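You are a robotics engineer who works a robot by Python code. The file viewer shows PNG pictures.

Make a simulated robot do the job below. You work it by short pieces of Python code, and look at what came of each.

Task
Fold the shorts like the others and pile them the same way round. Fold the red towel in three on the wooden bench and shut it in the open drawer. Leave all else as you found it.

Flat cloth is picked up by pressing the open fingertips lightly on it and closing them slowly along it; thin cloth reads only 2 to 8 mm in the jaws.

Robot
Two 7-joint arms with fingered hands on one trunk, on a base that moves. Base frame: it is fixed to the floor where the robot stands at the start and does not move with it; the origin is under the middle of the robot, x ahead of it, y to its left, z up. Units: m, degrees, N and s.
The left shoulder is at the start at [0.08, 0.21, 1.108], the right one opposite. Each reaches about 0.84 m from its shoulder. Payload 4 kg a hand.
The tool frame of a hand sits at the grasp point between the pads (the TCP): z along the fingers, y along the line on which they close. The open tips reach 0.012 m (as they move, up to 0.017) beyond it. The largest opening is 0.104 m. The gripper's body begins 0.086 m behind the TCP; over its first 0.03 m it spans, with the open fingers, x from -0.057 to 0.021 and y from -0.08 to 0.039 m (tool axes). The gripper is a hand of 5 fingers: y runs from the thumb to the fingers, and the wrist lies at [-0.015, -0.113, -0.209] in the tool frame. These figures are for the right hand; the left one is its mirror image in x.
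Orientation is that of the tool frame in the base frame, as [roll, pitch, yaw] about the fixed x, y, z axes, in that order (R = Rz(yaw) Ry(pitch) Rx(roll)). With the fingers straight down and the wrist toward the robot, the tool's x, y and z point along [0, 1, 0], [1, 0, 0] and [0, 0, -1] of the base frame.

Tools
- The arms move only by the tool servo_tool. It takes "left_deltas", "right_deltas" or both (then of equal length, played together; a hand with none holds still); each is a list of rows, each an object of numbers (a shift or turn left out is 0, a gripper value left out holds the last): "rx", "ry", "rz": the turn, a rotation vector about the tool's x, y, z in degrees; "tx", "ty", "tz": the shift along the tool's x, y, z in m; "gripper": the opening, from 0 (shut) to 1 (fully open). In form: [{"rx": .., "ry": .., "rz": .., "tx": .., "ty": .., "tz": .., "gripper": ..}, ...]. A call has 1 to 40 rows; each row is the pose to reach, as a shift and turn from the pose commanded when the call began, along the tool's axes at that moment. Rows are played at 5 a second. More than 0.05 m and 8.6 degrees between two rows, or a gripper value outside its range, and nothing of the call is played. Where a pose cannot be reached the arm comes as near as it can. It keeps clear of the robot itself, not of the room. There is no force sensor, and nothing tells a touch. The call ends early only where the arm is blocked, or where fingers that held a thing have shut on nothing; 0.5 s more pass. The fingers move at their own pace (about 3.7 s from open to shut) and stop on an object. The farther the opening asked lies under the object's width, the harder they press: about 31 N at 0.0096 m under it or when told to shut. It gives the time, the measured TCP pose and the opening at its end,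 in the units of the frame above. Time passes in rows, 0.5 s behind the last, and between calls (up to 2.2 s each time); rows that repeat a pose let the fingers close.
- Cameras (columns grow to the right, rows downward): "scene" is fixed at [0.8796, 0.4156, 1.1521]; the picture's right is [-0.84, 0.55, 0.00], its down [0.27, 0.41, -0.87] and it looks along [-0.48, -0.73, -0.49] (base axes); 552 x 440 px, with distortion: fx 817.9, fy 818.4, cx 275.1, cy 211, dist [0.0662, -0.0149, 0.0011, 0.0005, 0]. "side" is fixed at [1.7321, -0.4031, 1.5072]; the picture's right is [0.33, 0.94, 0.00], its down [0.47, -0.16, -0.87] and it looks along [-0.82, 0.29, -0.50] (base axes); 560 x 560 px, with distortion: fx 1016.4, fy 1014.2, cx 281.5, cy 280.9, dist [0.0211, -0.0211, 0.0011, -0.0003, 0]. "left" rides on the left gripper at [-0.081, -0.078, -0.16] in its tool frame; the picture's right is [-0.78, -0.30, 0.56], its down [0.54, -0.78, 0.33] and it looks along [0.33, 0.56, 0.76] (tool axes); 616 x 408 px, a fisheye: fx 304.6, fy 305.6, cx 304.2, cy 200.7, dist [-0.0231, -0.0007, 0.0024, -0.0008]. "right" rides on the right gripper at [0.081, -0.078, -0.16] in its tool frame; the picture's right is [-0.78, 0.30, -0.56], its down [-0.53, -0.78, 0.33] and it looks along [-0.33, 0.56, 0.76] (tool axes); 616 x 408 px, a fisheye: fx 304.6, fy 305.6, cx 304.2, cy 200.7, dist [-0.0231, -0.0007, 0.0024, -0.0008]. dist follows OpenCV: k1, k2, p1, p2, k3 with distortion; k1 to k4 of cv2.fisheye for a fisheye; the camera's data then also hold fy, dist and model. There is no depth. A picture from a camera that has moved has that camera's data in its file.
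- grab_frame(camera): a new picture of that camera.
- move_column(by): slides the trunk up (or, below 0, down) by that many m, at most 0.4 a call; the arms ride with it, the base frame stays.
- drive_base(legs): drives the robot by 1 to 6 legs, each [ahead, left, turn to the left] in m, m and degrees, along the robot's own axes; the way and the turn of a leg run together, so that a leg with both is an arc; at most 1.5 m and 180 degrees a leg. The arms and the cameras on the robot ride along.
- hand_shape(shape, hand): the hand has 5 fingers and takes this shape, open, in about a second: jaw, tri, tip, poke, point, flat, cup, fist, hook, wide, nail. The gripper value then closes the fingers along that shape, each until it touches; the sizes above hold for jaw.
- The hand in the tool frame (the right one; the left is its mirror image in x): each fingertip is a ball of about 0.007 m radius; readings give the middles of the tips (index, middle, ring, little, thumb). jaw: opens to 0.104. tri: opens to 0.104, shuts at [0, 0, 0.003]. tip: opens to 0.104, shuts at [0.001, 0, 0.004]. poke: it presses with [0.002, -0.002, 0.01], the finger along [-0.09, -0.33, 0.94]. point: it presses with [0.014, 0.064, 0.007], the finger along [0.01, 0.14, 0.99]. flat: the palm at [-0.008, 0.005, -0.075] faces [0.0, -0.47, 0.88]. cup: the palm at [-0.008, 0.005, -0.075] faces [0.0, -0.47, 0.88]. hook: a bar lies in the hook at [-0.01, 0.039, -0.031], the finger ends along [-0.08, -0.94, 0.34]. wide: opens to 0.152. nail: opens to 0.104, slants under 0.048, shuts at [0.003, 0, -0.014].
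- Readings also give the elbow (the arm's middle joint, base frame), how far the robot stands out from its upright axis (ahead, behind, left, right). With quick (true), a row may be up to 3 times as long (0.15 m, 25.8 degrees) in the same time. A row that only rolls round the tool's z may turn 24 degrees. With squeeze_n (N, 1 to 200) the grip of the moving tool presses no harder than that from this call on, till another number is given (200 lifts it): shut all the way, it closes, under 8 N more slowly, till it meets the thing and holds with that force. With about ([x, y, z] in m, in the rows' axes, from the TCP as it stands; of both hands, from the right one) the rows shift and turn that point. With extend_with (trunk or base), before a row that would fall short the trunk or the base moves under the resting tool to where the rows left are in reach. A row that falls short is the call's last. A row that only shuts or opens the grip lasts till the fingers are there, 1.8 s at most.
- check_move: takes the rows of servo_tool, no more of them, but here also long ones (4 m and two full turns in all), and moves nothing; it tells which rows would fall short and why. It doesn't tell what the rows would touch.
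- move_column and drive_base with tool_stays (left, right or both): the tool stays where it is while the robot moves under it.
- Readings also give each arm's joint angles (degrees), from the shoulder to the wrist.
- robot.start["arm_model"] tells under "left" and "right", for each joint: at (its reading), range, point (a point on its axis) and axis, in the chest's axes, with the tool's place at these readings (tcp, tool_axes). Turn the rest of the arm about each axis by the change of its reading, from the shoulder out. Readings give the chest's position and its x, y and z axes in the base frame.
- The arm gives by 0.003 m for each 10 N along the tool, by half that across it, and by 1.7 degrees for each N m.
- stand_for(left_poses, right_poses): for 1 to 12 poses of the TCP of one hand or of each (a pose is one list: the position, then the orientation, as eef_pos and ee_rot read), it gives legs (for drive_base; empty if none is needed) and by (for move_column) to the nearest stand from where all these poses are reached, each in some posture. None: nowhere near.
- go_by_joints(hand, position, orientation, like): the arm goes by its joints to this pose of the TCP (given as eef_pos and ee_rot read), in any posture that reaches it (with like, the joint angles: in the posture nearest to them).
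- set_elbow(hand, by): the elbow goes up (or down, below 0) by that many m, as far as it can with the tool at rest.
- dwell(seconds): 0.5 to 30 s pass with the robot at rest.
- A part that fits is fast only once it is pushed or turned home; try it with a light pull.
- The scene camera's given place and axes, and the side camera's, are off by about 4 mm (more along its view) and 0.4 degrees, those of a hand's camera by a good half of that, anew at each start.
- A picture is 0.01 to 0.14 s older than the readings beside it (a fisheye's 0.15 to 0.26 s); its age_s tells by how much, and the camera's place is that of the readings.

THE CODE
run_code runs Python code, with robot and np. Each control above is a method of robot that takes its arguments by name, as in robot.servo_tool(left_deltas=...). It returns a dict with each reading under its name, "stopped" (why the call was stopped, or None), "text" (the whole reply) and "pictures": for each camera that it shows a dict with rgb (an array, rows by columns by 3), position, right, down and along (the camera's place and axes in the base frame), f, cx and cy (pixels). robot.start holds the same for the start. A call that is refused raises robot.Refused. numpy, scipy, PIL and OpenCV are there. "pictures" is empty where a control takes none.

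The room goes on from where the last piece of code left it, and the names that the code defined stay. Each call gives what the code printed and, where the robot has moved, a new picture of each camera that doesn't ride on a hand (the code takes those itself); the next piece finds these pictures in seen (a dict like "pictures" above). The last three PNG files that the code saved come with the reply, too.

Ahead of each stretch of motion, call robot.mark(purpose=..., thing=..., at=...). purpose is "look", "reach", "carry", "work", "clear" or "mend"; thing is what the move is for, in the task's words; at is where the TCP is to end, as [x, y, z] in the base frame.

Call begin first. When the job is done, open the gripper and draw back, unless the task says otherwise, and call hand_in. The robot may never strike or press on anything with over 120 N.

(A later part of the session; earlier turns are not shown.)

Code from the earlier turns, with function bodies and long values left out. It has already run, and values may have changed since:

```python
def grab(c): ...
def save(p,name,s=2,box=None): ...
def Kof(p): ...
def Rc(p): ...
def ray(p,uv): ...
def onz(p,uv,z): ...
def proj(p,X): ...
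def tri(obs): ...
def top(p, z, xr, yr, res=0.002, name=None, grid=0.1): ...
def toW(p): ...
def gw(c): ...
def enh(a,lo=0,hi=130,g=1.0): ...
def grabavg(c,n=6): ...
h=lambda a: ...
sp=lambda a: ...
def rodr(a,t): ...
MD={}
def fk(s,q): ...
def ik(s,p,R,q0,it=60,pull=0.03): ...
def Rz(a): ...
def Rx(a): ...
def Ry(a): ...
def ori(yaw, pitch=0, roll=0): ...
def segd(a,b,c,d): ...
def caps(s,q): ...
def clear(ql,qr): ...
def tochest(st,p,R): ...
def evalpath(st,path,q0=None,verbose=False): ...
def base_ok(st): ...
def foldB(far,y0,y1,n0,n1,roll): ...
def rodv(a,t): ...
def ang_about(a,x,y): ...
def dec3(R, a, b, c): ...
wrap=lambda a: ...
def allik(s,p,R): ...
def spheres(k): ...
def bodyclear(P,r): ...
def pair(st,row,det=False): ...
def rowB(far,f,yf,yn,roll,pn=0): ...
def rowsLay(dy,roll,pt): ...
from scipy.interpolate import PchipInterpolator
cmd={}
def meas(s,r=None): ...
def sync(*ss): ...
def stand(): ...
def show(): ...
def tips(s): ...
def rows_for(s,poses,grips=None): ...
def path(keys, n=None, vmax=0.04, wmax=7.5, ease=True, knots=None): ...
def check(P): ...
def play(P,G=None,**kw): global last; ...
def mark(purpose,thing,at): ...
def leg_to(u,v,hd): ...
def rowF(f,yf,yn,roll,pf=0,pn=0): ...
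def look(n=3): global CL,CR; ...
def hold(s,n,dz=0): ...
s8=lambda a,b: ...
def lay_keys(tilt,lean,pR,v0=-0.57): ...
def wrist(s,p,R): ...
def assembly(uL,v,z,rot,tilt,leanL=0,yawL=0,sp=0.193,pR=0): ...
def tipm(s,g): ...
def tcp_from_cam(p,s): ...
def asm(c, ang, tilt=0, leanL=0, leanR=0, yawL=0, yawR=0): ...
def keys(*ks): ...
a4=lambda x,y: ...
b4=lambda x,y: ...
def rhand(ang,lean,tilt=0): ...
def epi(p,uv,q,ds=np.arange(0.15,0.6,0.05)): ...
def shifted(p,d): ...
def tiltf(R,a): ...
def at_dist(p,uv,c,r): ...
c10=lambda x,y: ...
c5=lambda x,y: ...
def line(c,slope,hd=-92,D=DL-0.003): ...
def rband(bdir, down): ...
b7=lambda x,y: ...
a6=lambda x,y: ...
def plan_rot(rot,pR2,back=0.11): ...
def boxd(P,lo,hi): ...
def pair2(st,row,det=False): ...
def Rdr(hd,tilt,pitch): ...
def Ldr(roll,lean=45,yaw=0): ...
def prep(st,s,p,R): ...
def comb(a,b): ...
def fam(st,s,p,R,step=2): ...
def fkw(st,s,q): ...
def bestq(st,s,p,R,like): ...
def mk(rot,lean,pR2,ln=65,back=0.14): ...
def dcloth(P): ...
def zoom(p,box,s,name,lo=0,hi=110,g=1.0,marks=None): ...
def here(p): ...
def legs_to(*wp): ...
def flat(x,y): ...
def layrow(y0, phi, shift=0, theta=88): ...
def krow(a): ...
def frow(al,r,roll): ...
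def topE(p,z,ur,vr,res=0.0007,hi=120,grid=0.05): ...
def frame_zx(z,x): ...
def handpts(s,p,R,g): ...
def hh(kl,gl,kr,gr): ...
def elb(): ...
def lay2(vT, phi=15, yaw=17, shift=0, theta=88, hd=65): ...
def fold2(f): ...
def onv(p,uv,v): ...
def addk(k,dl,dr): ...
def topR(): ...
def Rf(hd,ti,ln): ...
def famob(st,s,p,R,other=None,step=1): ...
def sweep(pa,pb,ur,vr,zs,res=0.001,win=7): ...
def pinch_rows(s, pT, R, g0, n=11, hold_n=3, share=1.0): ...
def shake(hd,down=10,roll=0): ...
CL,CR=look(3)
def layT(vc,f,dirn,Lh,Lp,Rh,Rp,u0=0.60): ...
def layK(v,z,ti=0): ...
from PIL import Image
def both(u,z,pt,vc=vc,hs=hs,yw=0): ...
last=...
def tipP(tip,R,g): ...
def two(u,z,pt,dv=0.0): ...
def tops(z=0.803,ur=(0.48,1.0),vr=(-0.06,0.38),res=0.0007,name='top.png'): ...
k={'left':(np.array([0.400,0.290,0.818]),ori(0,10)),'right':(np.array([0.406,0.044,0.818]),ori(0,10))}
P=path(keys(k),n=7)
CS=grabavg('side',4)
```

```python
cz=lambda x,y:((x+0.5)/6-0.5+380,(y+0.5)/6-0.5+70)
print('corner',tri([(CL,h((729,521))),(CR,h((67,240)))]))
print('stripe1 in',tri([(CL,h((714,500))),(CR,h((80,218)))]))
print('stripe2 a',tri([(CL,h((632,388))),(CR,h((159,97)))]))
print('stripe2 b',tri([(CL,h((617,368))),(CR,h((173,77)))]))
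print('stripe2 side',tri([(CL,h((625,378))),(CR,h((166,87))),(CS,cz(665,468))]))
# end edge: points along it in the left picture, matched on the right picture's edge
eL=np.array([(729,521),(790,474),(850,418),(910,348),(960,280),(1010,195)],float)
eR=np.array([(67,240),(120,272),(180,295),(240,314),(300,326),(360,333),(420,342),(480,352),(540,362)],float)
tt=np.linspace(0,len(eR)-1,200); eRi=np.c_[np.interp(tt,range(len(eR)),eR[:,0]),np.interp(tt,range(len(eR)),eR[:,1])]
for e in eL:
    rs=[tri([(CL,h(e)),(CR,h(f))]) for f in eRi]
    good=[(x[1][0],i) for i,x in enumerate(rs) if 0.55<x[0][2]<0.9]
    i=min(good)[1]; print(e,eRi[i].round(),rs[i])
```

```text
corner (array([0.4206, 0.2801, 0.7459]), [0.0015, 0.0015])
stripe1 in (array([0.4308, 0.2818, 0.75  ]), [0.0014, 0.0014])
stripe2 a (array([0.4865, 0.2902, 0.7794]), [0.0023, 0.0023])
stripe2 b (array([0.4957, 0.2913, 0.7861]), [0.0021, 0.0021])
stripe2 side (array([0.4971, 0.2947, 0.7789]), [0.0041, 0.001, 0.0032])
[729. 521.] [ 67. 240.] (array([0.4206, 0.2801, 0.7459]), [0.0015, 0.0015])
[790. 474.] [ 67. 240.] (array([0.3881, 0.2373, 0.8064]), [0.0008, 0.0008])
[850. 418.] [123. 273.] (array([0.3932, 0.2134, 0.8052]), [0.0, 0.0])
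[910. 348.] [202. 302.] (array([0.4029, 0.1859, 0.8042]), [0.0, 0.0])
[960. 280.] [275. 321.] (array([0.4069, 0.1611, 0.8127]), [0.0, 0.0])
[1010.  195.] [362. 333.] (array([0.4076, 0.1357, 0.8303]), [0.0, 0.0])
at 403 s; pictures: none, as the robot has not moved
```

```python
st=stand(); G=np.array([0.451,0.257,0.769])
for du,dz_ in ((0,0),(0,-0.08),(0,-0.15),(-0.06,0),(-0.06,-0.08)):
    s4=(st[0]+du,st[1],st[2],st[3]+dz_)
    for pt in (50,60,70):
        for yw in (0,-15,-30):
            R=ori(yw,pt); 
            a=pair2(s4,{'left':(G,R),'right':cmd['right']},True); b=pair2(s4,{'left':(G-0.06*R[:,2],R),'right':cmd['right']},True)
            print(du,dz_,pt,yw,a[0],a[4] if len(a)>2 else '',b[0],b[4] if len(b)>2 else '')
print(MD['left']['rng'])
```

```text
0 0 50 0 -1  -1 
0 0 50 -15 -1  -1 
0 0 50 -30 -1  -1 
0 0 60 0 -1  -1 
0 0 60 -15 -1  -1 
0 0 60 -30 -1  -1 
0 0 70 0 -1  -1 
0 0 70 -15 -1  -1 
0 0 70 -30 -1  -1 
0 -0.08 50 0 0.02 [  39.   56. -142.  118.  -49. -104.  109.] -1 
0 -0.08 50 -15 -1  -1 
0 -0.08 50 -30 0.015 [  92.   54. -143.  119.  -87.  -27.  122.] -1 
0 -0.08 60 0 -1  -1 
0 -0.08 60 -15 -1  -1 
0 -0.08 60 -30 -1  -1 
0 -0.08 70 0 -1  -1 
0 -0.08 70 -15 -1  -1 
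0 -0.08 70 -30 -1  -1 
0 -0.15 50 0 -0.011 [  35.   63. -133.  130.  -42. -109.  102.] -0.067 [  40.   50. -134.  139.  -56. -112.   83.]
0 -0.15 50 -15 0.021 [  56.   69. -140.  133.  -52.  -79.  106.] -1 
0 -0.15 50 -30 0.021 [  77.   71. -137.  130.  -64.  -42.  115.] 0.021 [  98.   73. -138.  141.  -66.  -28.  111.]
0 -0.15 60 0 -0.032 [  38.   58. -140.  123.  -58. -109.  103.] -1 
0 -0.15 60 -15 -1  -1 
0 -0.15 60 -30 0.015 [ -69.   67.  143.  124.   52. -110. -112.] -1 
0 -0.15 70 0 -0.047 [  39.   54. -143.  116.  -70. -110.  105.] -1 
0 -0.15 70 -15 -1  -1 
0 -0.15 70 -30 -1  -1 
-0.06 0 50 0 0.045 [  54.   41. -136.   97.  -62.  -77.  112.] 0.017 [  45.   49. -143.  109.  -55.  -95.  111.]
-0.06 0 50 -15 0.03 [  73.   43. -139.   99.  -78.  -50.  118.] -1 
-0.06 0 50 -30 0.05 [  83.   43. -135.   96. -109.  -26.  146.] 0.024 [ -77.   48.  141.  108.   56.  -92. -110.]
-0.06 0 60 0 0.036 [  53.   37. -138.   89.  -74.  -82.  120.] -1 
-0.06 0 60 -15 0.021 [  78.   37. -142.   90.  -99.  -53.  132.] -1 
-0.06 0 60 -30 0.041 [ -77.   40.  137.   88.   70.  -85. -121.] -1 
-0.06 0 70 0 0.035 [  43.   38. -138.   78.  -78.  -94.  128.] -1 
-0.06 0 70 -15 0.023 [  74.   34. -141.   80. -110.  -65.  143.] -1 
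-0.06 0 70 -30 0.039 [ -71.   38.  137.   78.   76.  -94. -128.] -1 
-0.06 -0.08 50 0 0.05 [  37.   61. -134.  112.  -42.  -94.  112.] 0.044 [  37.   61. -136.  123.  -44. -104.  106.]
-0.06 -0.08 50 -15 0.042 [  57.   61. -136.  114.  -56.  -65.  114.] 0.024 [  78.   55. -141.  126.  -61.  -56.  100.]
-0.06 -0.08 50 -30 0.055 [  71.   62. -133.  111.  -75.  -36.  126.] 0.05 [  89.   62. -134.  122.  -77.  -25.  121.]
-0.06 -0.08 60 0 0.031 [  37.   56. -138.  105.  -55.  -98.  116.] 0.018 [  39.   55. -142.  116.  -59. -107.  109.]
-0.06 -0.08 60 -15 0.027 [ -89.   56.  140.  107.   73.  -69. -122.] -1 
-0.06 -0.08 60 -30 0.039 [ -64.   59.  137.  104.   51. -100. -118.] 0.024 [ -69.   55.  141.  115.   59. -105. -109.]
-0.06 -0.08 70 0 0.021 [  30.   56. -142.   97.  -59. -108.  123.] -1 
-0.06 -0.08 70 -15 0.016 [  54.   54. -143.   98.  -82.  -80.  130.] -1 
-0.06 -0.08 70 -30 0.028 [  67.   56. -140.   96. -104.  -60.  150.] -1 
[[-107.  107.]
 [ -66.  124.]
 [-147.  147.]
 [   2.  147.]
 [-164.  164.]
 [-115.  115.]
 [-172.  172.]]
at 403 s; pictures: none, as the robot has not moved
```

```python
def thP(th,R,g): return (np.array(th,float)-R@np.array([0,-0.008-0.052*g,0.003]),R)
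for du,dz_ in ((0,0),(0,-0.05),(0,-0.08),(-0.04,0),(-0.06,0),(-0.04,-0.05),(-0.08,0)):
    s4=(st[0]+du,st[1],st[2],st[3]+dz_)
    for pt in (45,50,55):
        R=ori(0,pt)
        ks=[thP((0.455,0.32,0.742),R,0.9),thP((0.455,0.26,0.742),R,0.9),thP((0.452,0.262,0.785),R,0.0)]
        o=[pair2(s4,{'left':k,'right':cmd['right']},True) for k in ks]
        print(du,dz_,pt,[(a[0],a[4] if len(a)>2 else '') for a in o], round(pair2(s4,both(0.69,0.83,-15)),3))
```

```text
0 0 45 [(np.float64(0.012), array([  72.,   49., -144.,  108.,  -61.,  -69.,  110.])), (np.float64(0.038), array([  57.,   43., -137.,  105.,  -56.,  -78.,  105.])), (np.float64(0.012), array([  47.,   50., -144.,  111.,  -51.,  -94.,  111.]))] 0.029
0 0 50 [(-1, ''), (np.float64(0.027), array([  51.,   45., -140.,  103.,  -59.,  -86.,  112.])), (-1, '')] 0.029
0 0 55 [(-1, ''), (np.float64(0.018), array([  51.,   43., -142.,  100.,  -65.,  -88.,  114.])), (-1, '')] 0.029
0 -0.05 45 [(np.float64(0.029), array([  73.,   52., -140.,  118.,  -55.,  -69.,  102.])), (np.float64(0.033), array([  50.,   50., -133.,  114.,  -48.,  -85.,  102.])), (np.float64(0.03), array([  46.,   54., -140.,  120.,  -48.,  -96.,  105.]))] 0.029
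0 -0.05 50 [(np.float64(0.014), array([  74.,   51., -143.,  116.,  -63.,  -72.,  107.])), (np.float64(0.033), array([  45.,   53., -137.,  112.,  -51.,  -92.,  109.])), (np.float64(0.018), array([  47.,   52., -143.,  117.,  -55.,  -97.,  107.]))] 0.029
0 -0.05 55 [(-1, ''), (np.float64(0.029), array([  45.,   51., -140.,  110.,  -58.,  -95.,  110.])), (-1, '')] 0.029
0 -0.08 45 [(np.float64(0.025), array([  67.,   58., -137.,  123.,  -48.,  -75.,  102.])), (np.float64(0.025), array([  44.,   58., -131.,  119.,  -40.,  -92.,  103.])), (np.float64(0.025), array([  45.,   56., -136.,  125.,  -44.,  -98.,  101.]))] 0.029
0 -0.08 50 [(np.float64(0.025), array([  68.,   57., -141.,  121.,  -57.,  -77.,  106.])), (np.float64(0.025), array([  44.,   56., -134.,  118.,  -48.,  -94.,  105.])), (np.float64(0.025), array([  39.,   59., -140.,  122.,  -48., -104.,  107.]))] 0.029
0 -0.08 55 [(-1, ''), (np.float64(0.025), array([  39.,   58., -138.,  115.,  -51., -101.,  110.])), (np.float64(0.018), array([  40.,   56., -142.,  119.,  -55., -106.,  108.]))] 0.029
-0.04 0 45 [(np.float64(0.05), array([  72.,   45., -134.,  104.,  -59.,  -60.,  106.])), (np.float64(0.066), array([  47.,   49., -130.,  101.,  -48.,  -78.,  110.])), (np.float64(0.043), array([  57.,   43., -136.,  107.,  -55.,  -78.,  104.]))] 0.029
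-0.04 0 50 [(np.float64(0.038), array([  73.,   44., -138.,  102.,  -68.,  -62.,  112.])), (np.float64(0.056), array([  47.,   47., -133.,   99.,  -55.,  -80.,  113.])), (np.float64(0.033), array([  58.,   42., -139.,  104.,  -63.,  -79.,  108.]))] 0.029
-0.04 0 55 [(np.float64(0.027), array([  74.,   43., -140.,   99.,  -75.,  -66.,  117.])), (np.float64(0.048), array([  53.,   41., -134.,   96.,  -67.,  -78.,  113.])), (np.float64(0.025), array([  51.,   44., -141.,  100.,  -64.,  -87.,  114.]))] 0.029
-0.06 0 45 [(np.float64(0.064), array([ -88.,   49.,  131.,  101.,   65.,  -41., -113.])), (np.float64(0.079), array([  45.,   50., -127.,   98.,  -46.,  -75.,  110.])), (np.float64(0.059), array([  55.,   44., -132.,  105.,  -53.,  -75.,  104.]))] 0.02
-0.06 0 50 [(np.float64(0.056), array([  70.,   44., -133.,   99.,  -66.,  -60.,  112.])), (np.float64(0.069), array([  45.,   48., -130.,   96.,  -53.,  -78.,  113.])), (np.float64(0.05), array([  55.,   43., -134.,  102.,  -60.,  -77.,  108.]))] 0.02
-0.06 0 55 [(np.float64(0.046), array([  70.,   43., -135.,   96.,  -73.,  -64.,  118.])), (np.float64(0.061), array([  45.,   46., -132.,   94.,  -60.,  -81.,  117.])), (np.float64(0.042), array([  55.,   41., -136.,   98.,  -67.,  -79.,  112.]))] 0.02
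-0.04 -0.05 45 [(np.float64(0.06), array([  62.,   57., -132.,  113.,  -47.,  -70.,  106.])), (np.float64(0.06), array([  42.,   58., -128.,  110.,  -39.,  -84.,  108.])), (np.float64(0.057), array([  44.,   57., -133.,  116.,  -42.,  -90.,  106.]))] 0.029
-0.04 -0.05 50 [(np.float64(0.048), array([ -92.,   54.,  135.,  111.,   68.,  -45., -114.])), (np.float64(0.057), array([  43.,   56., -131.,  108.,  -46.,  -86.,  110.])), (np.float64(0.045), array([  45.,   55., -136.,  113.,  -50.,  -91.,  108.]))] 0.029
-0.04 -0.05 55 [(np.float64(0.036), array([ -94.,   53.,  138.,  109.,   79.,  -48., -121.])), (np.float64(0.049), array([  43.,   54., -133.,  106.,  -53.,  -89.,  112.])), (np.float64(0.036), array([  45.,   53., -138.,  110.,  -56.,  -93.,  110.]))] 0.029
-0.08 0 45 [(np.float64(0.079), array([  60.,   50., -127.,   98.,  -52.,  -61.,  110.])), (np.float64(0.083), array([  43.,   50., -124.,   95.,  -45.,  -73.,  110.])), (np.float64(0.071), array([  47.,   50., -129.,  102.,  -47.,  -77.,  108.]))] -1
-0.08 0 50 [(np.float64(0.07), array([ -85.,   47.,  129.,   96.,   74.,  -42., -121.])), (np.float64(0.076), array([  43.,   49., -126.,   93.,  -52.,  -75.,  114.])), (np.float64(0.061), array([  47.,   48., -132.,   99.,  -54.,  -79.,  112.]))] -1
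-0.08 0 55 [(np.float64(0.061), array([ -87.,   45.,  132.,   94.,   85.,  -46., -129.])), (np.float64(0.07), array([  43.,   47., -128.,   91.,  -58.,  -78.,  117.])), (np.float64(0.054), array([  47.,   46., -133.,   96.,  -61.,  -82.,  116.]))] -1
at 403 s; pictures: none, as the robot has not moved
```

```python
R5=ori(0,55); g2=0.95
s4=(st[0]-0.08,st[1],st[2],st[3])
ks=[thP((0.345,0.27,0.745),ori(0,35),g2),thP((0.395,0.258,0.724),ori(0,52),g2),thP((0.455,0.258,0.732),R5,g2)]
for k in ks: print(k[0].round(3),'fingers',(k[0]+k[1]@[0,0.056,0.004]).round(3),pair2(s4,{'left':k,'right':cmd['right']},True))
mark('mend','red towel, left near corner',ks[-1][0])
last=robot.drive_base(legs=[[-0.08,0,0]],tool_stays='right'); sync('left'); show(); print(last['right_fingertips'])
P=path({'left':ks},n=18); r=check(P)
look(3)
```

```text
[0.39 0.27 0.78] fingers [0.438 0.27  0.809] (np.float64(0.039), np.float64(0.081), np.float64(0.296), np.float64(0.263), array([  54.,   50., -137.,  113.,  -41.,  -82.,  103.]), array([-94.,  43., 101., 121., -23., -62., -28.]))
[0.428 0.258 0.771] fingers [0.466 0.258 0.813] (np.float64(0.039), np.float64(0.122), np.float64(0.371), np.float64(0.263), array([  55.,   40., -137.,   96.,  -65.,  -79.,  113.]), array([-94.,  43., 101., 121., -23., -62., -28.]))
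[0.485 0.258 0.781] fingers [0.521 0.258 0.824] (np.float64(0.067), np.float64(0.114), np.float64(0.4), np.float64(0.263), array([  42.,   46., -128.,   89.,  -59.,  -78.,  118.]), array([  33.,   97., -129.,  121.,   22.,  -66.,  119.]))
t 406.6 stopped stopped in leg 1: the held thing left the tool; the commanded pose is now the measured one stand [-0.042  0.168  0.224  1.131]
left [0.3207 0.2898 0.8171] err [0. 0. 0.] rot [0. 0. 0.] w 0.0 q [76.1, 38.1, -126.9, 134.2, -11.7, -85.2, 62.4]
right [0.4068 0.0448 0.8169] err [ 0.8  0.8 -1.1] rot [-0.2  0.1 -0. ] w 0.0188 q [50.5, 63.7, -109.8, 120.7, 11.2, -78.4, 81.5]
[[0.006, 0.0343, 0.0067], [-0.011, -0.0024, 0.0012], [-0.0271, 0.0217, -0.0005], [-0.0423, 0.0272, -0.0124], [0.0066, 0.0209, -0.008]]
every row is in reach
left fingertips at the last pose, as now bent (base frame): [[0.203, 0.512, 0.781], [0.192, 0.524, 0.781], [0.182, 0.534, 0.783], [0.165, 0.54, 0.792], [0.195, 0.514, 0.783]]
at 407 s; pictures: scene, side, left.png, right.png
```

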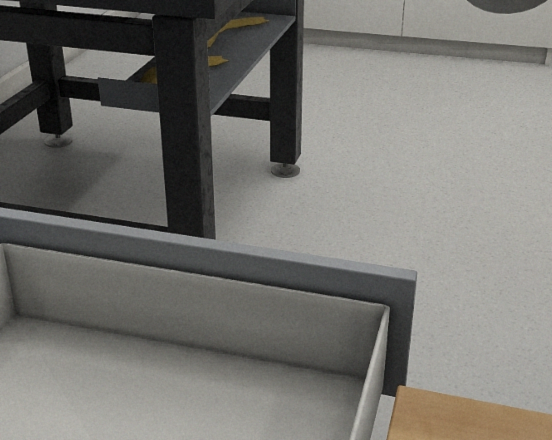

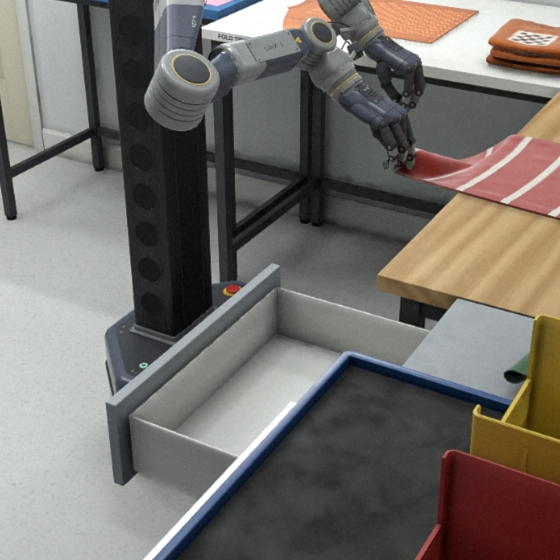

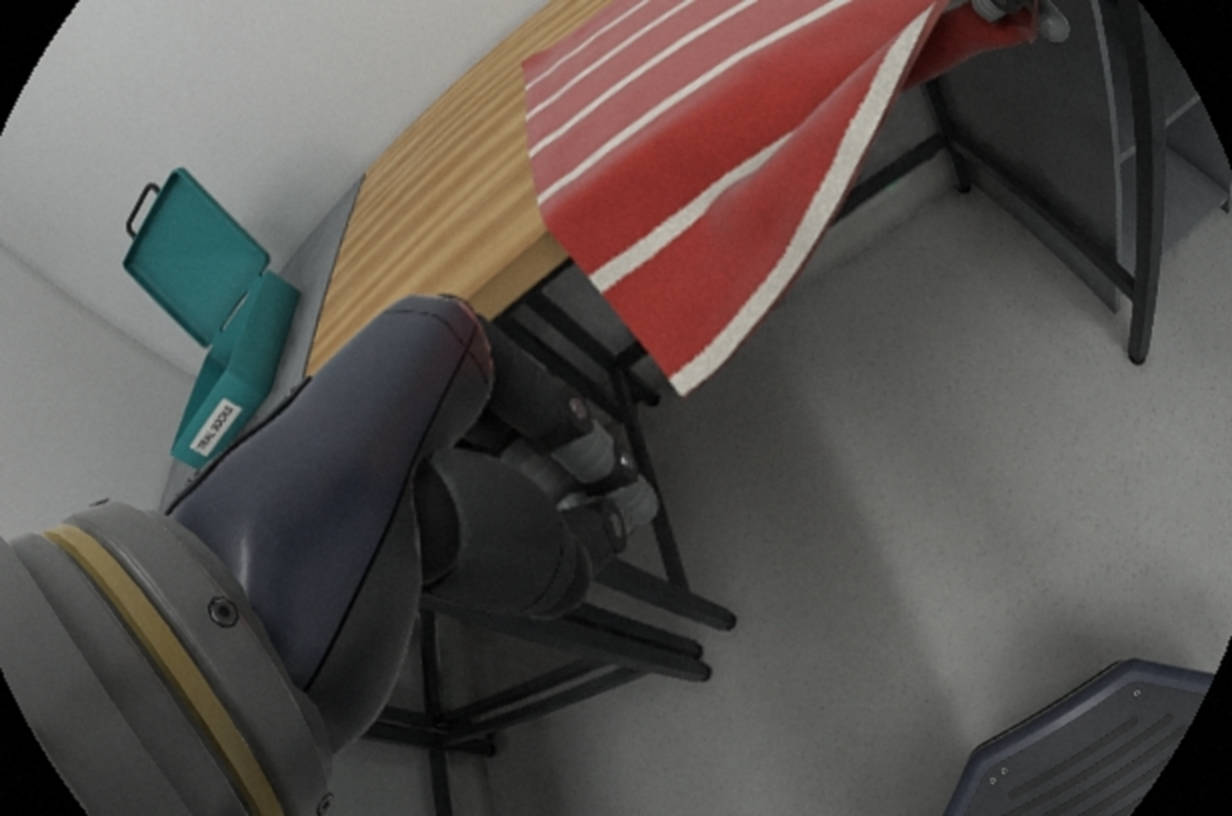

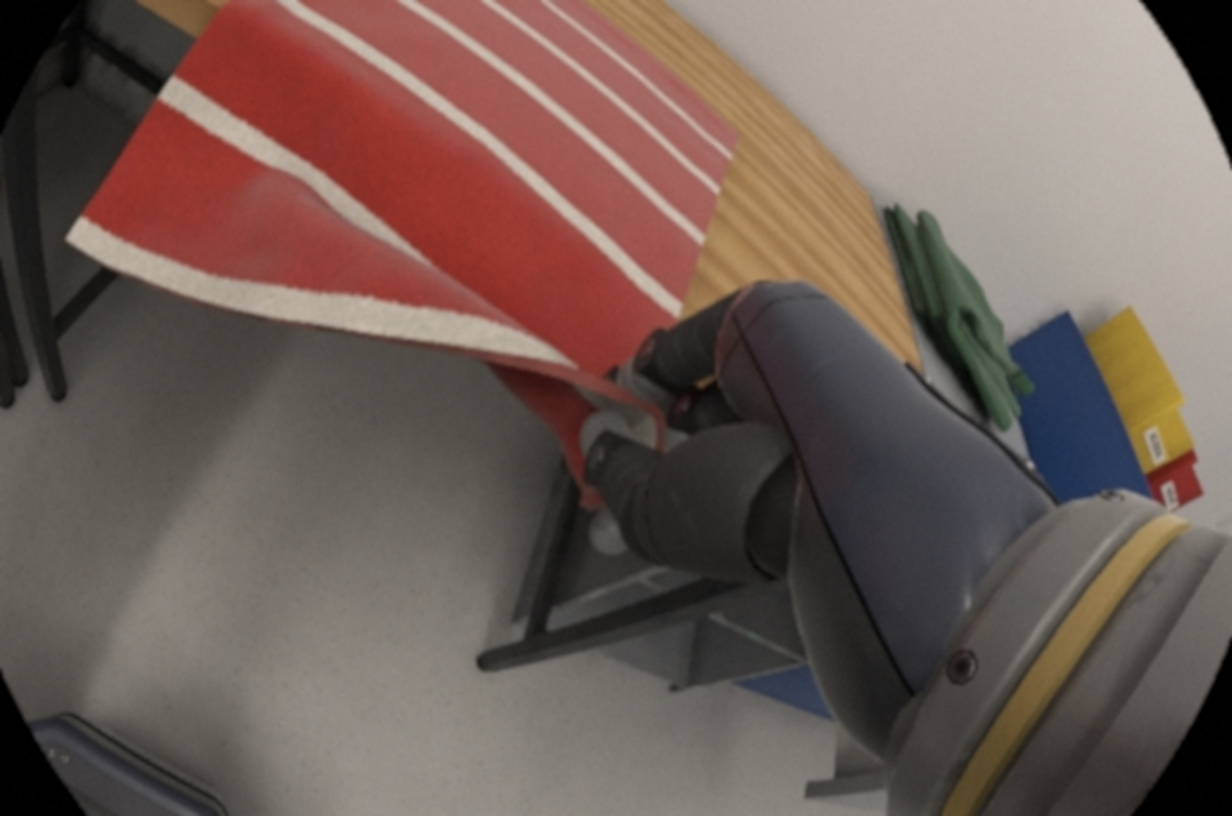

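```python
sync('right')
P=path({'left':ks[:2]},n=18)
mark('mend','red towel, left near corner',ks[-1][0])
play(P,{'left':g2}); show(); print(last['left_fingertips']); look(3)
```

```text
t 410.7 stopped None stand [-0.042  0.168  0.224  1.13 ]
left [0.4284 0.2576 0.7715] err [ 0.4 -0.4  0.4] rot [-0.2  0.1 -0.2] w 0.0924 q [70.6, 32.2, -139.5, 96.7, -75.3, -67.3, 109.0]
right [0.4068 0.0447 0.8169] err [-0.1 -0.1  0. ] rot [ 0.1 -0.   0. ] w 0.0188 q [50.5, 63.8, -109.8, 120.8, 11.2, -78.3, 81.5]
[[-0.0056, 0.0553, 0.0031], [0.0103, 0.0568, 0.0041], [0.0278, 0.0576, 0.0014], [0.0428, 0.0531, -0.0163], [-0.0003, -0.0574, 0.0028]]
at 413 s; pictures: scene, side, left.png, right.png
```

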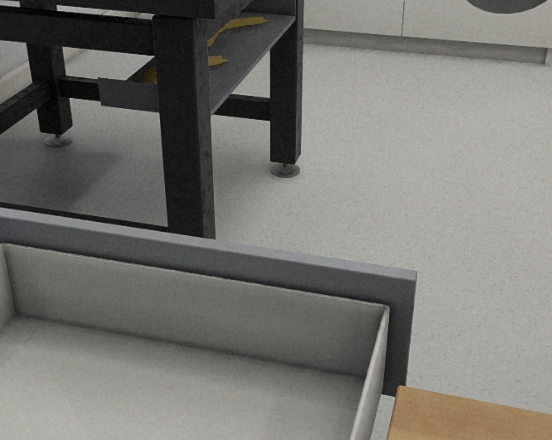

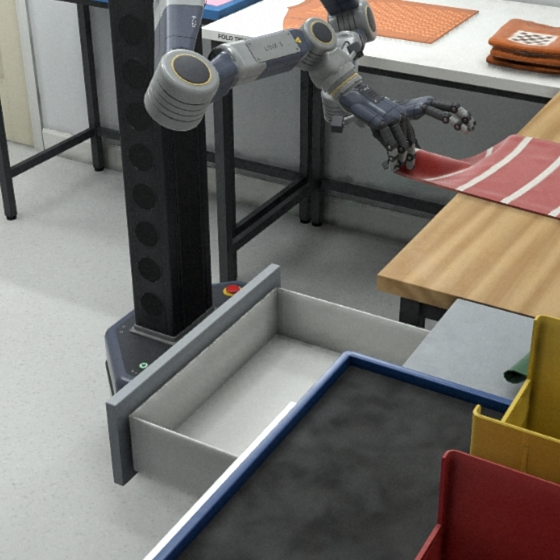

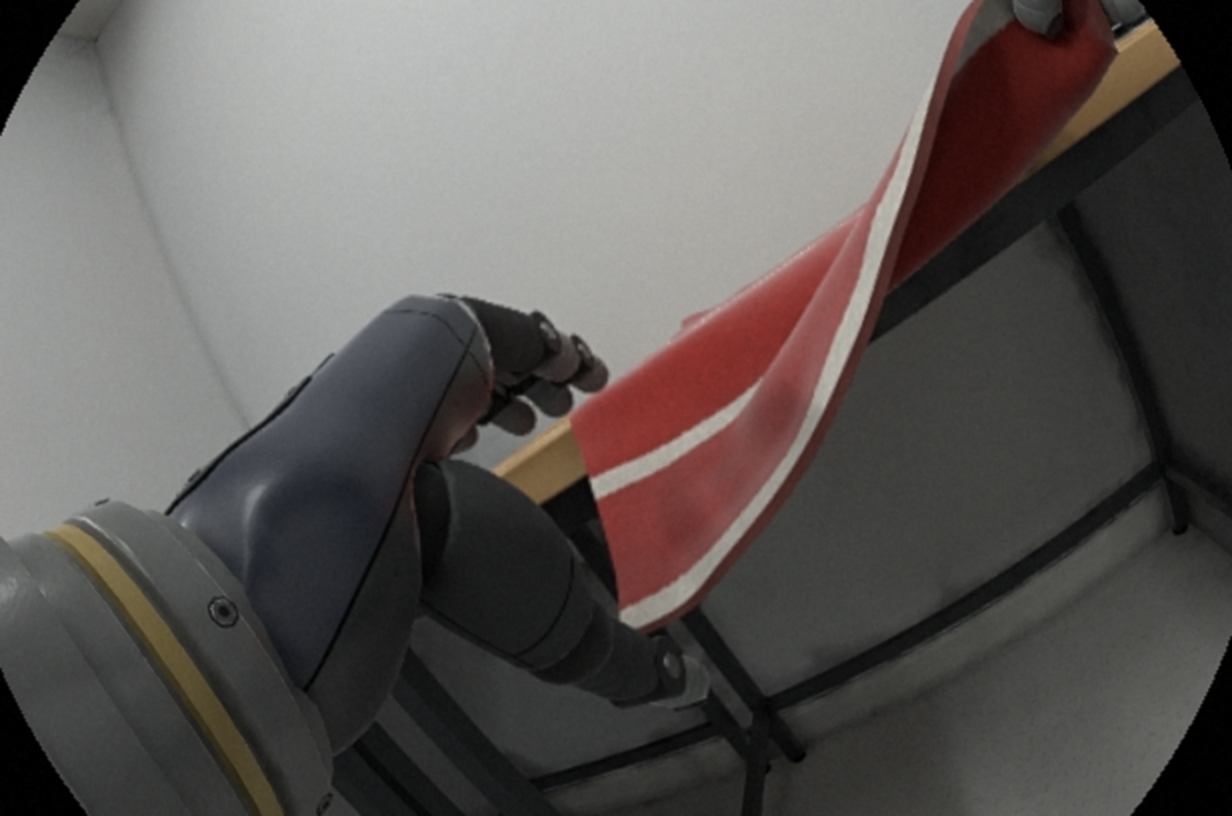

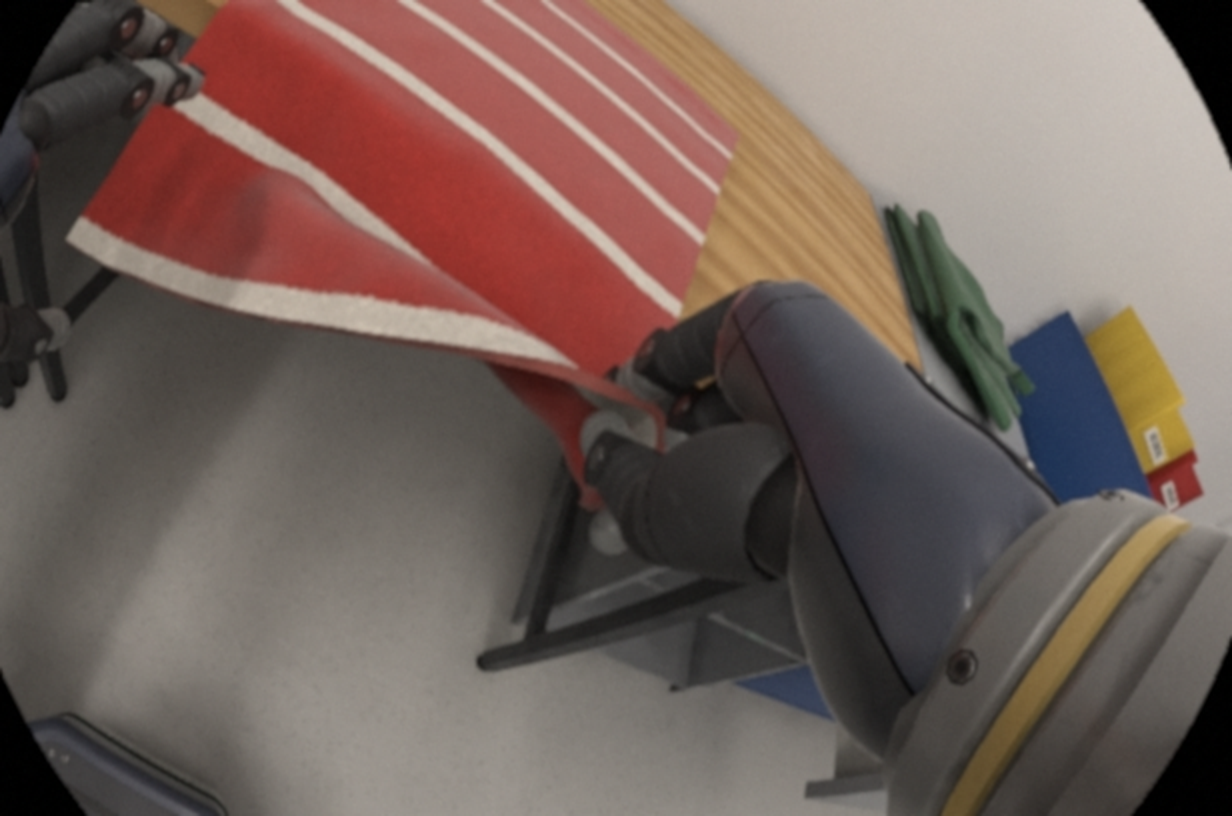

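```python
print(tri([(CL,h((641,631))),(CR,h((67,240)))]))
T=[0,6,12,19]; TH=np.array([(0.395,0.258,0.724),(0.450,0.259,0.736),(0.449,0.261,0.764),(0.443,0.265,0.787)]); GG=[0.95,0.72,0.38,0.0]
f=PchipInterpolator(T,TH); rows_=[];gs=[]
for i in range(1,20):
    g=float(np.interp(i,T,GG)); rows_.append(thP(f(i),ori(0,np.interp(i,[0,6,19],[52,56,54])),g)); gs.append(g)
rows_+=[rows_[-1]]*4; gs+=[0]*4
P={'left':rows_}; r=check(P)
if 'every row' in r['text']:
    mark('mend','red towel, left near corner',rows_[-1][0])
    play(P,{'left':gs}); show(); print(last['left_fingertips'],last['right_fingertips']); look(3)
```

```text
(array([0.4302, 0.2844, 0.731 ]), [0.0051, 0.0051])
every row is in reach
left fingertips at the last pose, as now bent (base frame): [[0.194, 0.51, 0.839], [0.184, 0.524, 0.839], [0.171, 0.535, 0.841], [0.149, 0.535, 0.85], [0.139, 0.47, 0.748]]
t 420.3 stopped None stand [-0.042  0.168  0.224  1.131]
left [0.4454 0.2647 0.7954] err [ 0.1 -0.3  0.2] rot [-0.2 -0.1  0. ] w 0.0 q [70.6, 33.0, -135.6, 98.5, -75.4, -64.7, 107.6]
right [0.4068 0.0447 0.8169] err [-0.1 -0.1  0. ] rot [ 0.1 -0.   0. ] w 0.0188 q [50.5, 63.7, -109.8, 120.7, 11.2, -78.3, 81.5]
[[-0.0056, 0.0044, 0.0047], [0.0119, 0.0026, 0.0042], [0.0268, 0.0038, 0.0001], [0.0436, 0.0057, -0.0121], [0.0004, -0.0058, 0.0013]] [[0.006, 0.0343, 0.0067], [-0.01, -0.0027, 0.0001], [-0.0286, 0.0234, -0.0001], [-0.0423, 0.0272, -0.0124], [0.0066, 0.0209, -0.008]]
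at 420 s; pictures: scene, side, left.png, right.png
```

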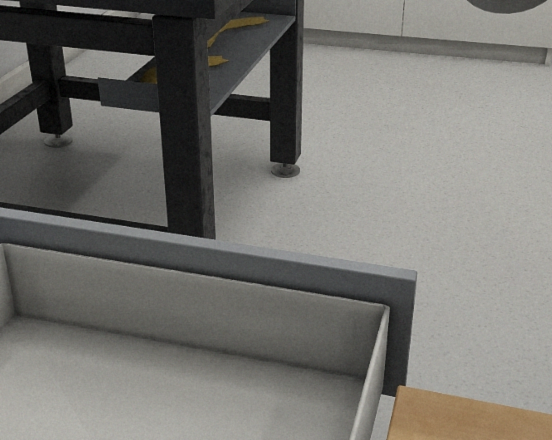

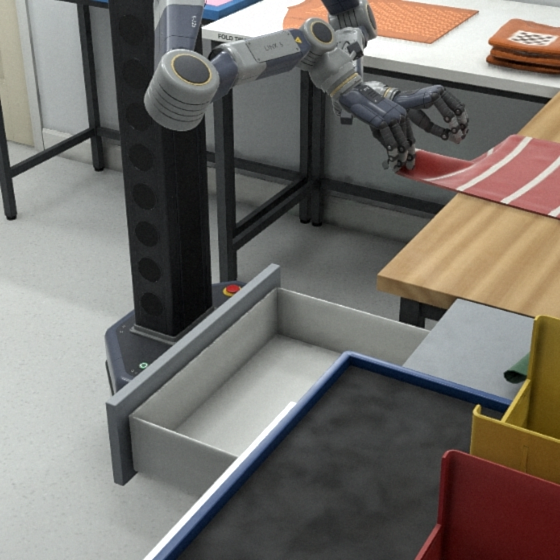

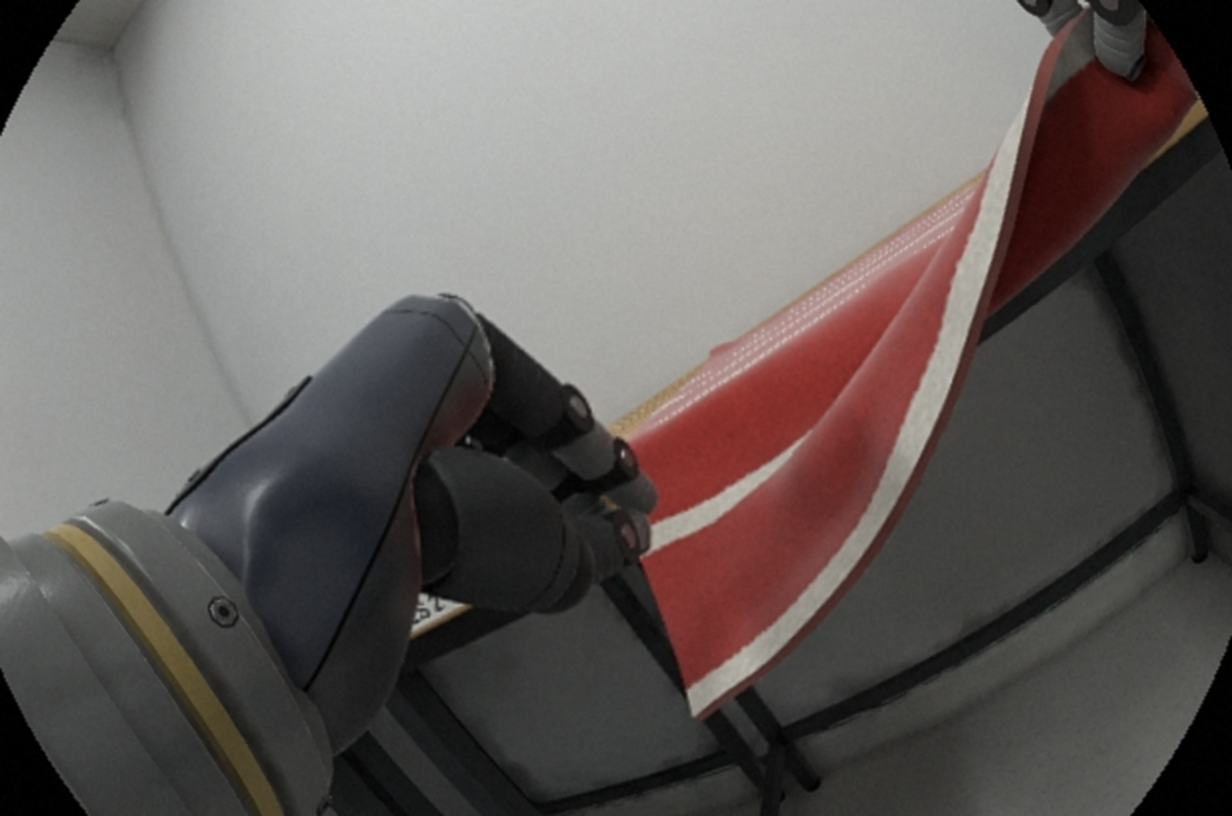

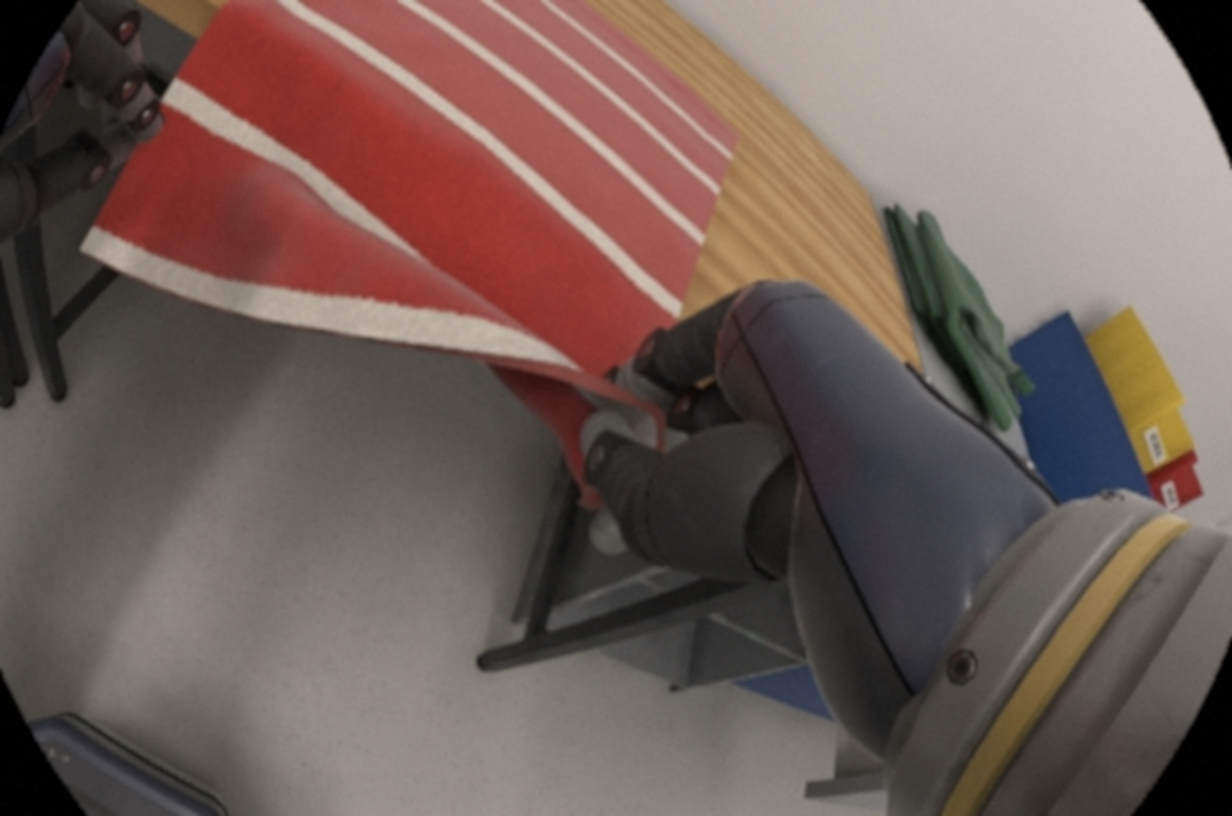

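```python
CS=grabavg('side',3)
c1=zoom(CL,(300,250,420,380),8,'zl.png',0,170); c2=zoom(CR,(20,20,140,150),8,'zr.png',0,200)
print(CL['position'],CR['position'])
print('corner',tri([(CL,h((697,717))),(CR,h((81,248)))]))
print('stripe1 in',tri([(CL,h((686,690))),(CR,h((93,226)))]))
print('stripe2',tri([(CL,h((642,557))),(CR,h((160,98)))]))
```

```text
[0.26933159 0.18476811 0.826     ] [0.30300488 0.12543481 0.9622    ]
corner (array([0.4381, 0.2858, 0.7188]), [0.0028, 0.0028])
stripe1 in (array([0.4478, 0.2874, 0.7255]), [0.002, 0.002])
stripe2 (array([0.5024, 0.2977, 0.7651]), [0.0036, 0.0036])
at 420 s; pictures: zl.png, zr.png
```

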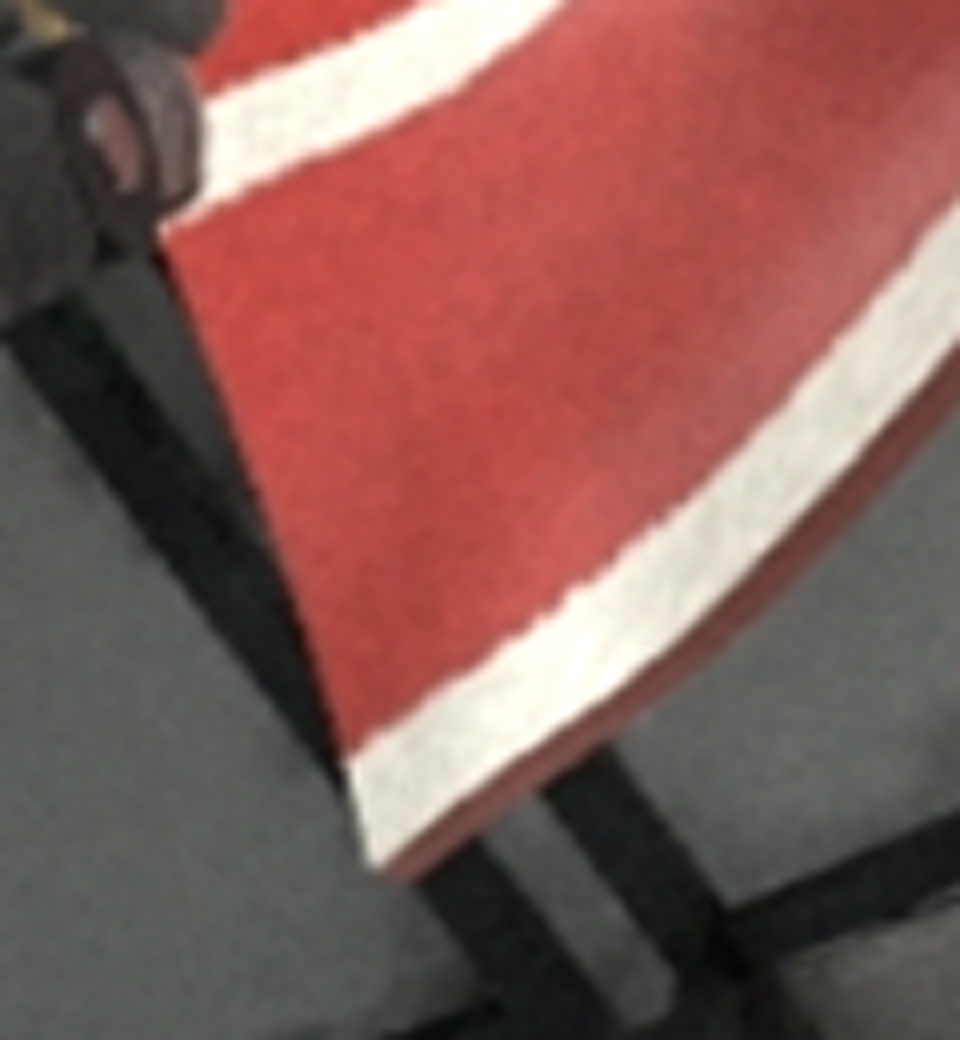

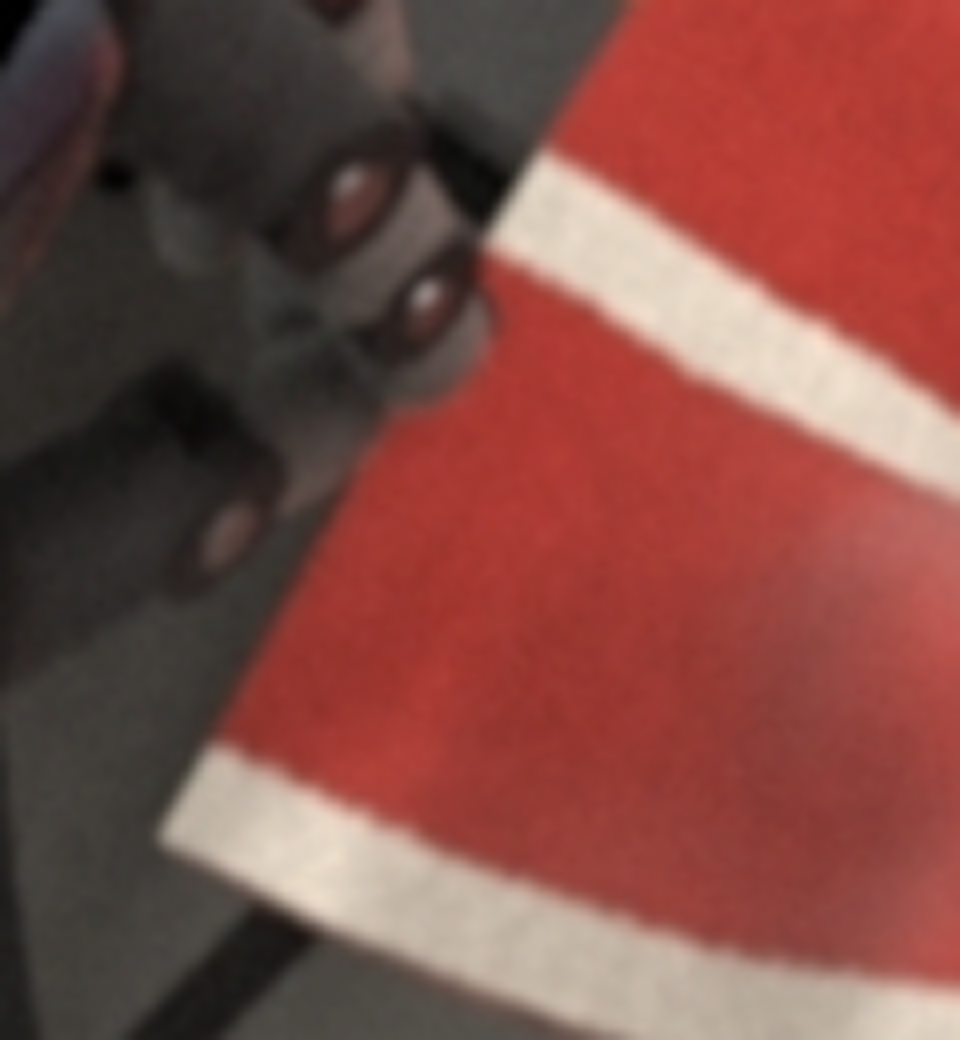

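```python
st=stand()
for pt in (55,60,65):
    for yw in (0,10,20):
        R=ori(yw,pt)
        ks=[thP((0.405,0.26,0.745),R,0.5),thP((0.412,0.26,0.692),R,0.9),thP((0.466,0.26,0.70),R,0.8),thP((0.447,0.265,0.787),R,0.0)]
        o=[pair2(st,{'left':k,'right':cmd['right']},True) for k in ks]
        print(pt,yw,[(float(a[0]),a[4].astype(int).tolist() if len(a)>2 else '') for a in o])
```

```text
55 0 [(0.033, [55, 39, -139, 95, -69, -80, 115]), (0.041, [44, 41, -137, 85, -64, -83, 123]), (0.064, [34, 47, -131, 79, -55, -81, 128]), (0.052, [54, 42, -133, 96, -66, -77, 113])]
55 10 [(0.05, [32, 44, -134, 92, -51, -103, 118]), (0.053, [30, 42, -133, 82, -50, -98, 124]), (0.07, [22, 49, -129, 76, -40, -95, 128]), (0.063, [32, 48, -130, 93, -48, -99, 116])]
55 20 [(0.026, [27, 38, -124, 87, -50, -109, 113]), (0.032, [25, 37, -123, 78, -49, -104, 120]), (0.058, [17, 44, -120, 72, -39, -100, 124]), (0.037, [26, 42, -120, 88, -48, -106, 111])]
60 0 [(0.027, [55, 38, -140, 91, -75, -83, 118]), (0.037, [44, 39, -138, 81, -69, -87, 126]), (0.06, [33, 45, -132, 76, -60, -85, 131]), (0.047, [53, 41, -134, 92, -72, -79, 117])]
60 10 [(0.04, [32, 42, -135, 88, -56, -105, 119]), (0.046, [29, 40, -133, 78, -55, -101, 125]), (0.068, [20, 47, -130, 73, -45, -98, 130]), (0.055, [31, 46, -131, 89, -53, -101, 118])]
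60 20 [(0.019, [26, 36, -125, 83, -55, -110, 115]), (0.026, [23, 35, -123, 74, -53, -106, 121]), (0.049, [15, 42, -120, 68, -43, -103, 125]), (0.032, [25, 40, -121, 84, -53, -107, 113])]
65 0 [(0.025, [54, 36, -141, 87, -80, -87, 122]), (0.035, [42, 37, -138, 77, -74, -91, 129]), (0.057, [32, 43, -132, 71, -64, -89, 133]), (0.044, [46, 43, -136, 88, -72, -88, 122])]
65 10 [(0.033, [37, 36, -134, 83, -67, -103, 119]), (0.039, [27, 38, -133, 74, -59, -104, 127]), (0.055, [19, 45, -130, 68, -48, -101, 132]), (0.047, [30, 44, -132, 85, -58, -103, 120])]
65 20 [(0.013, [30, 30, -123, 79, -67, -108, 114]), (0.02, [21, 33, -122, 69, -58, -109, 123]), (0.039, [13, 40, -119, 63, -47, -105, 127]), (0.026, [24, 38, -121, 80, -58, -108, 115])]
at 420 s; pictures: none, as the robot has not moved
```

```python
def thumb_rows(T,TH,GG,PT,yw=0):
    f=PchipInterpolator(T,np.array(TH,float)); rows_=[];gs=[]
    for i in range(1,T[-1]+1):
        g=float(np.interp(i,T,GG)); y_=float(np.interp(i,T,yw)) if not np.isscalar(yw) else yw
        rows_.append(thP(f(i),ori(y_,np.interp(i,T,PT)),g)); gs.append(g)
    return rows_,gs
rows_,gs=thumb_rows([0,7,14,20],[(0.443,0.265,0.787),(0.405,0.262,0.752),(0.412,0.26,0.693),(0.464,0.26,0.698)],[0,0.38,0.76,0.85],[54,57,61,63],[0,3,5,5])
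P={'left':rows_}; r=check(P)
if 'every row' in r['text']:
    mark('mend','red towel, left near corner',rows_[-1][0])
    play(P,{'left':gs}); show(); print(last['left_fingertips'],last['right_fingertips']); look(3)
```

```text
every row is in reach
left fingertips at the last pose, as now bent (base frame): [[0.203, 0.514, 0.748], [0.191, 0.526, 0.746], [0.177, 0.535, 0.749], [0.159, 0.539, 0.757], [0.195, 0.514, 0.74]]
t 424.8 stopped None stand [-0.042  0.168  0.224  1.131]
left [0.4847 0.2606 0.7458] err [-0.3 -1.2 -0.1] rot [-0.   0.3  0. ] w 0.0884 q [59.1, 20.0, -118.9, 73.5, -95.1, -66.1, 123.2]
right [0.4068 0.0444 0.8169] err [-0.  -0.4  0. ] rot [ 0.1 -0.   0. ] w 0.0188 q [50.5, 63.8, -109.8, 120.8, 11.2, -78.4, 81.5]
[[-0.0072, 0.0512, 0.0041], [0.0101, 0.051, 0.0045], [0.028, 0.0525, -0.0004], [0.0431, 0.0524, -0.0155], [0.0003, -0.0516, 0.0029]] [[0.006, 0.0343, 0.0067], [-0.01, -0.0027, 0.0001], [-0.0275, 0.0224, -0.0001], [-0.0423, 0.0272, -0.0124], [0.0066, 0.0209, -0.008]]
at 425 s; pictures: scene, side, left.png, right.png
```

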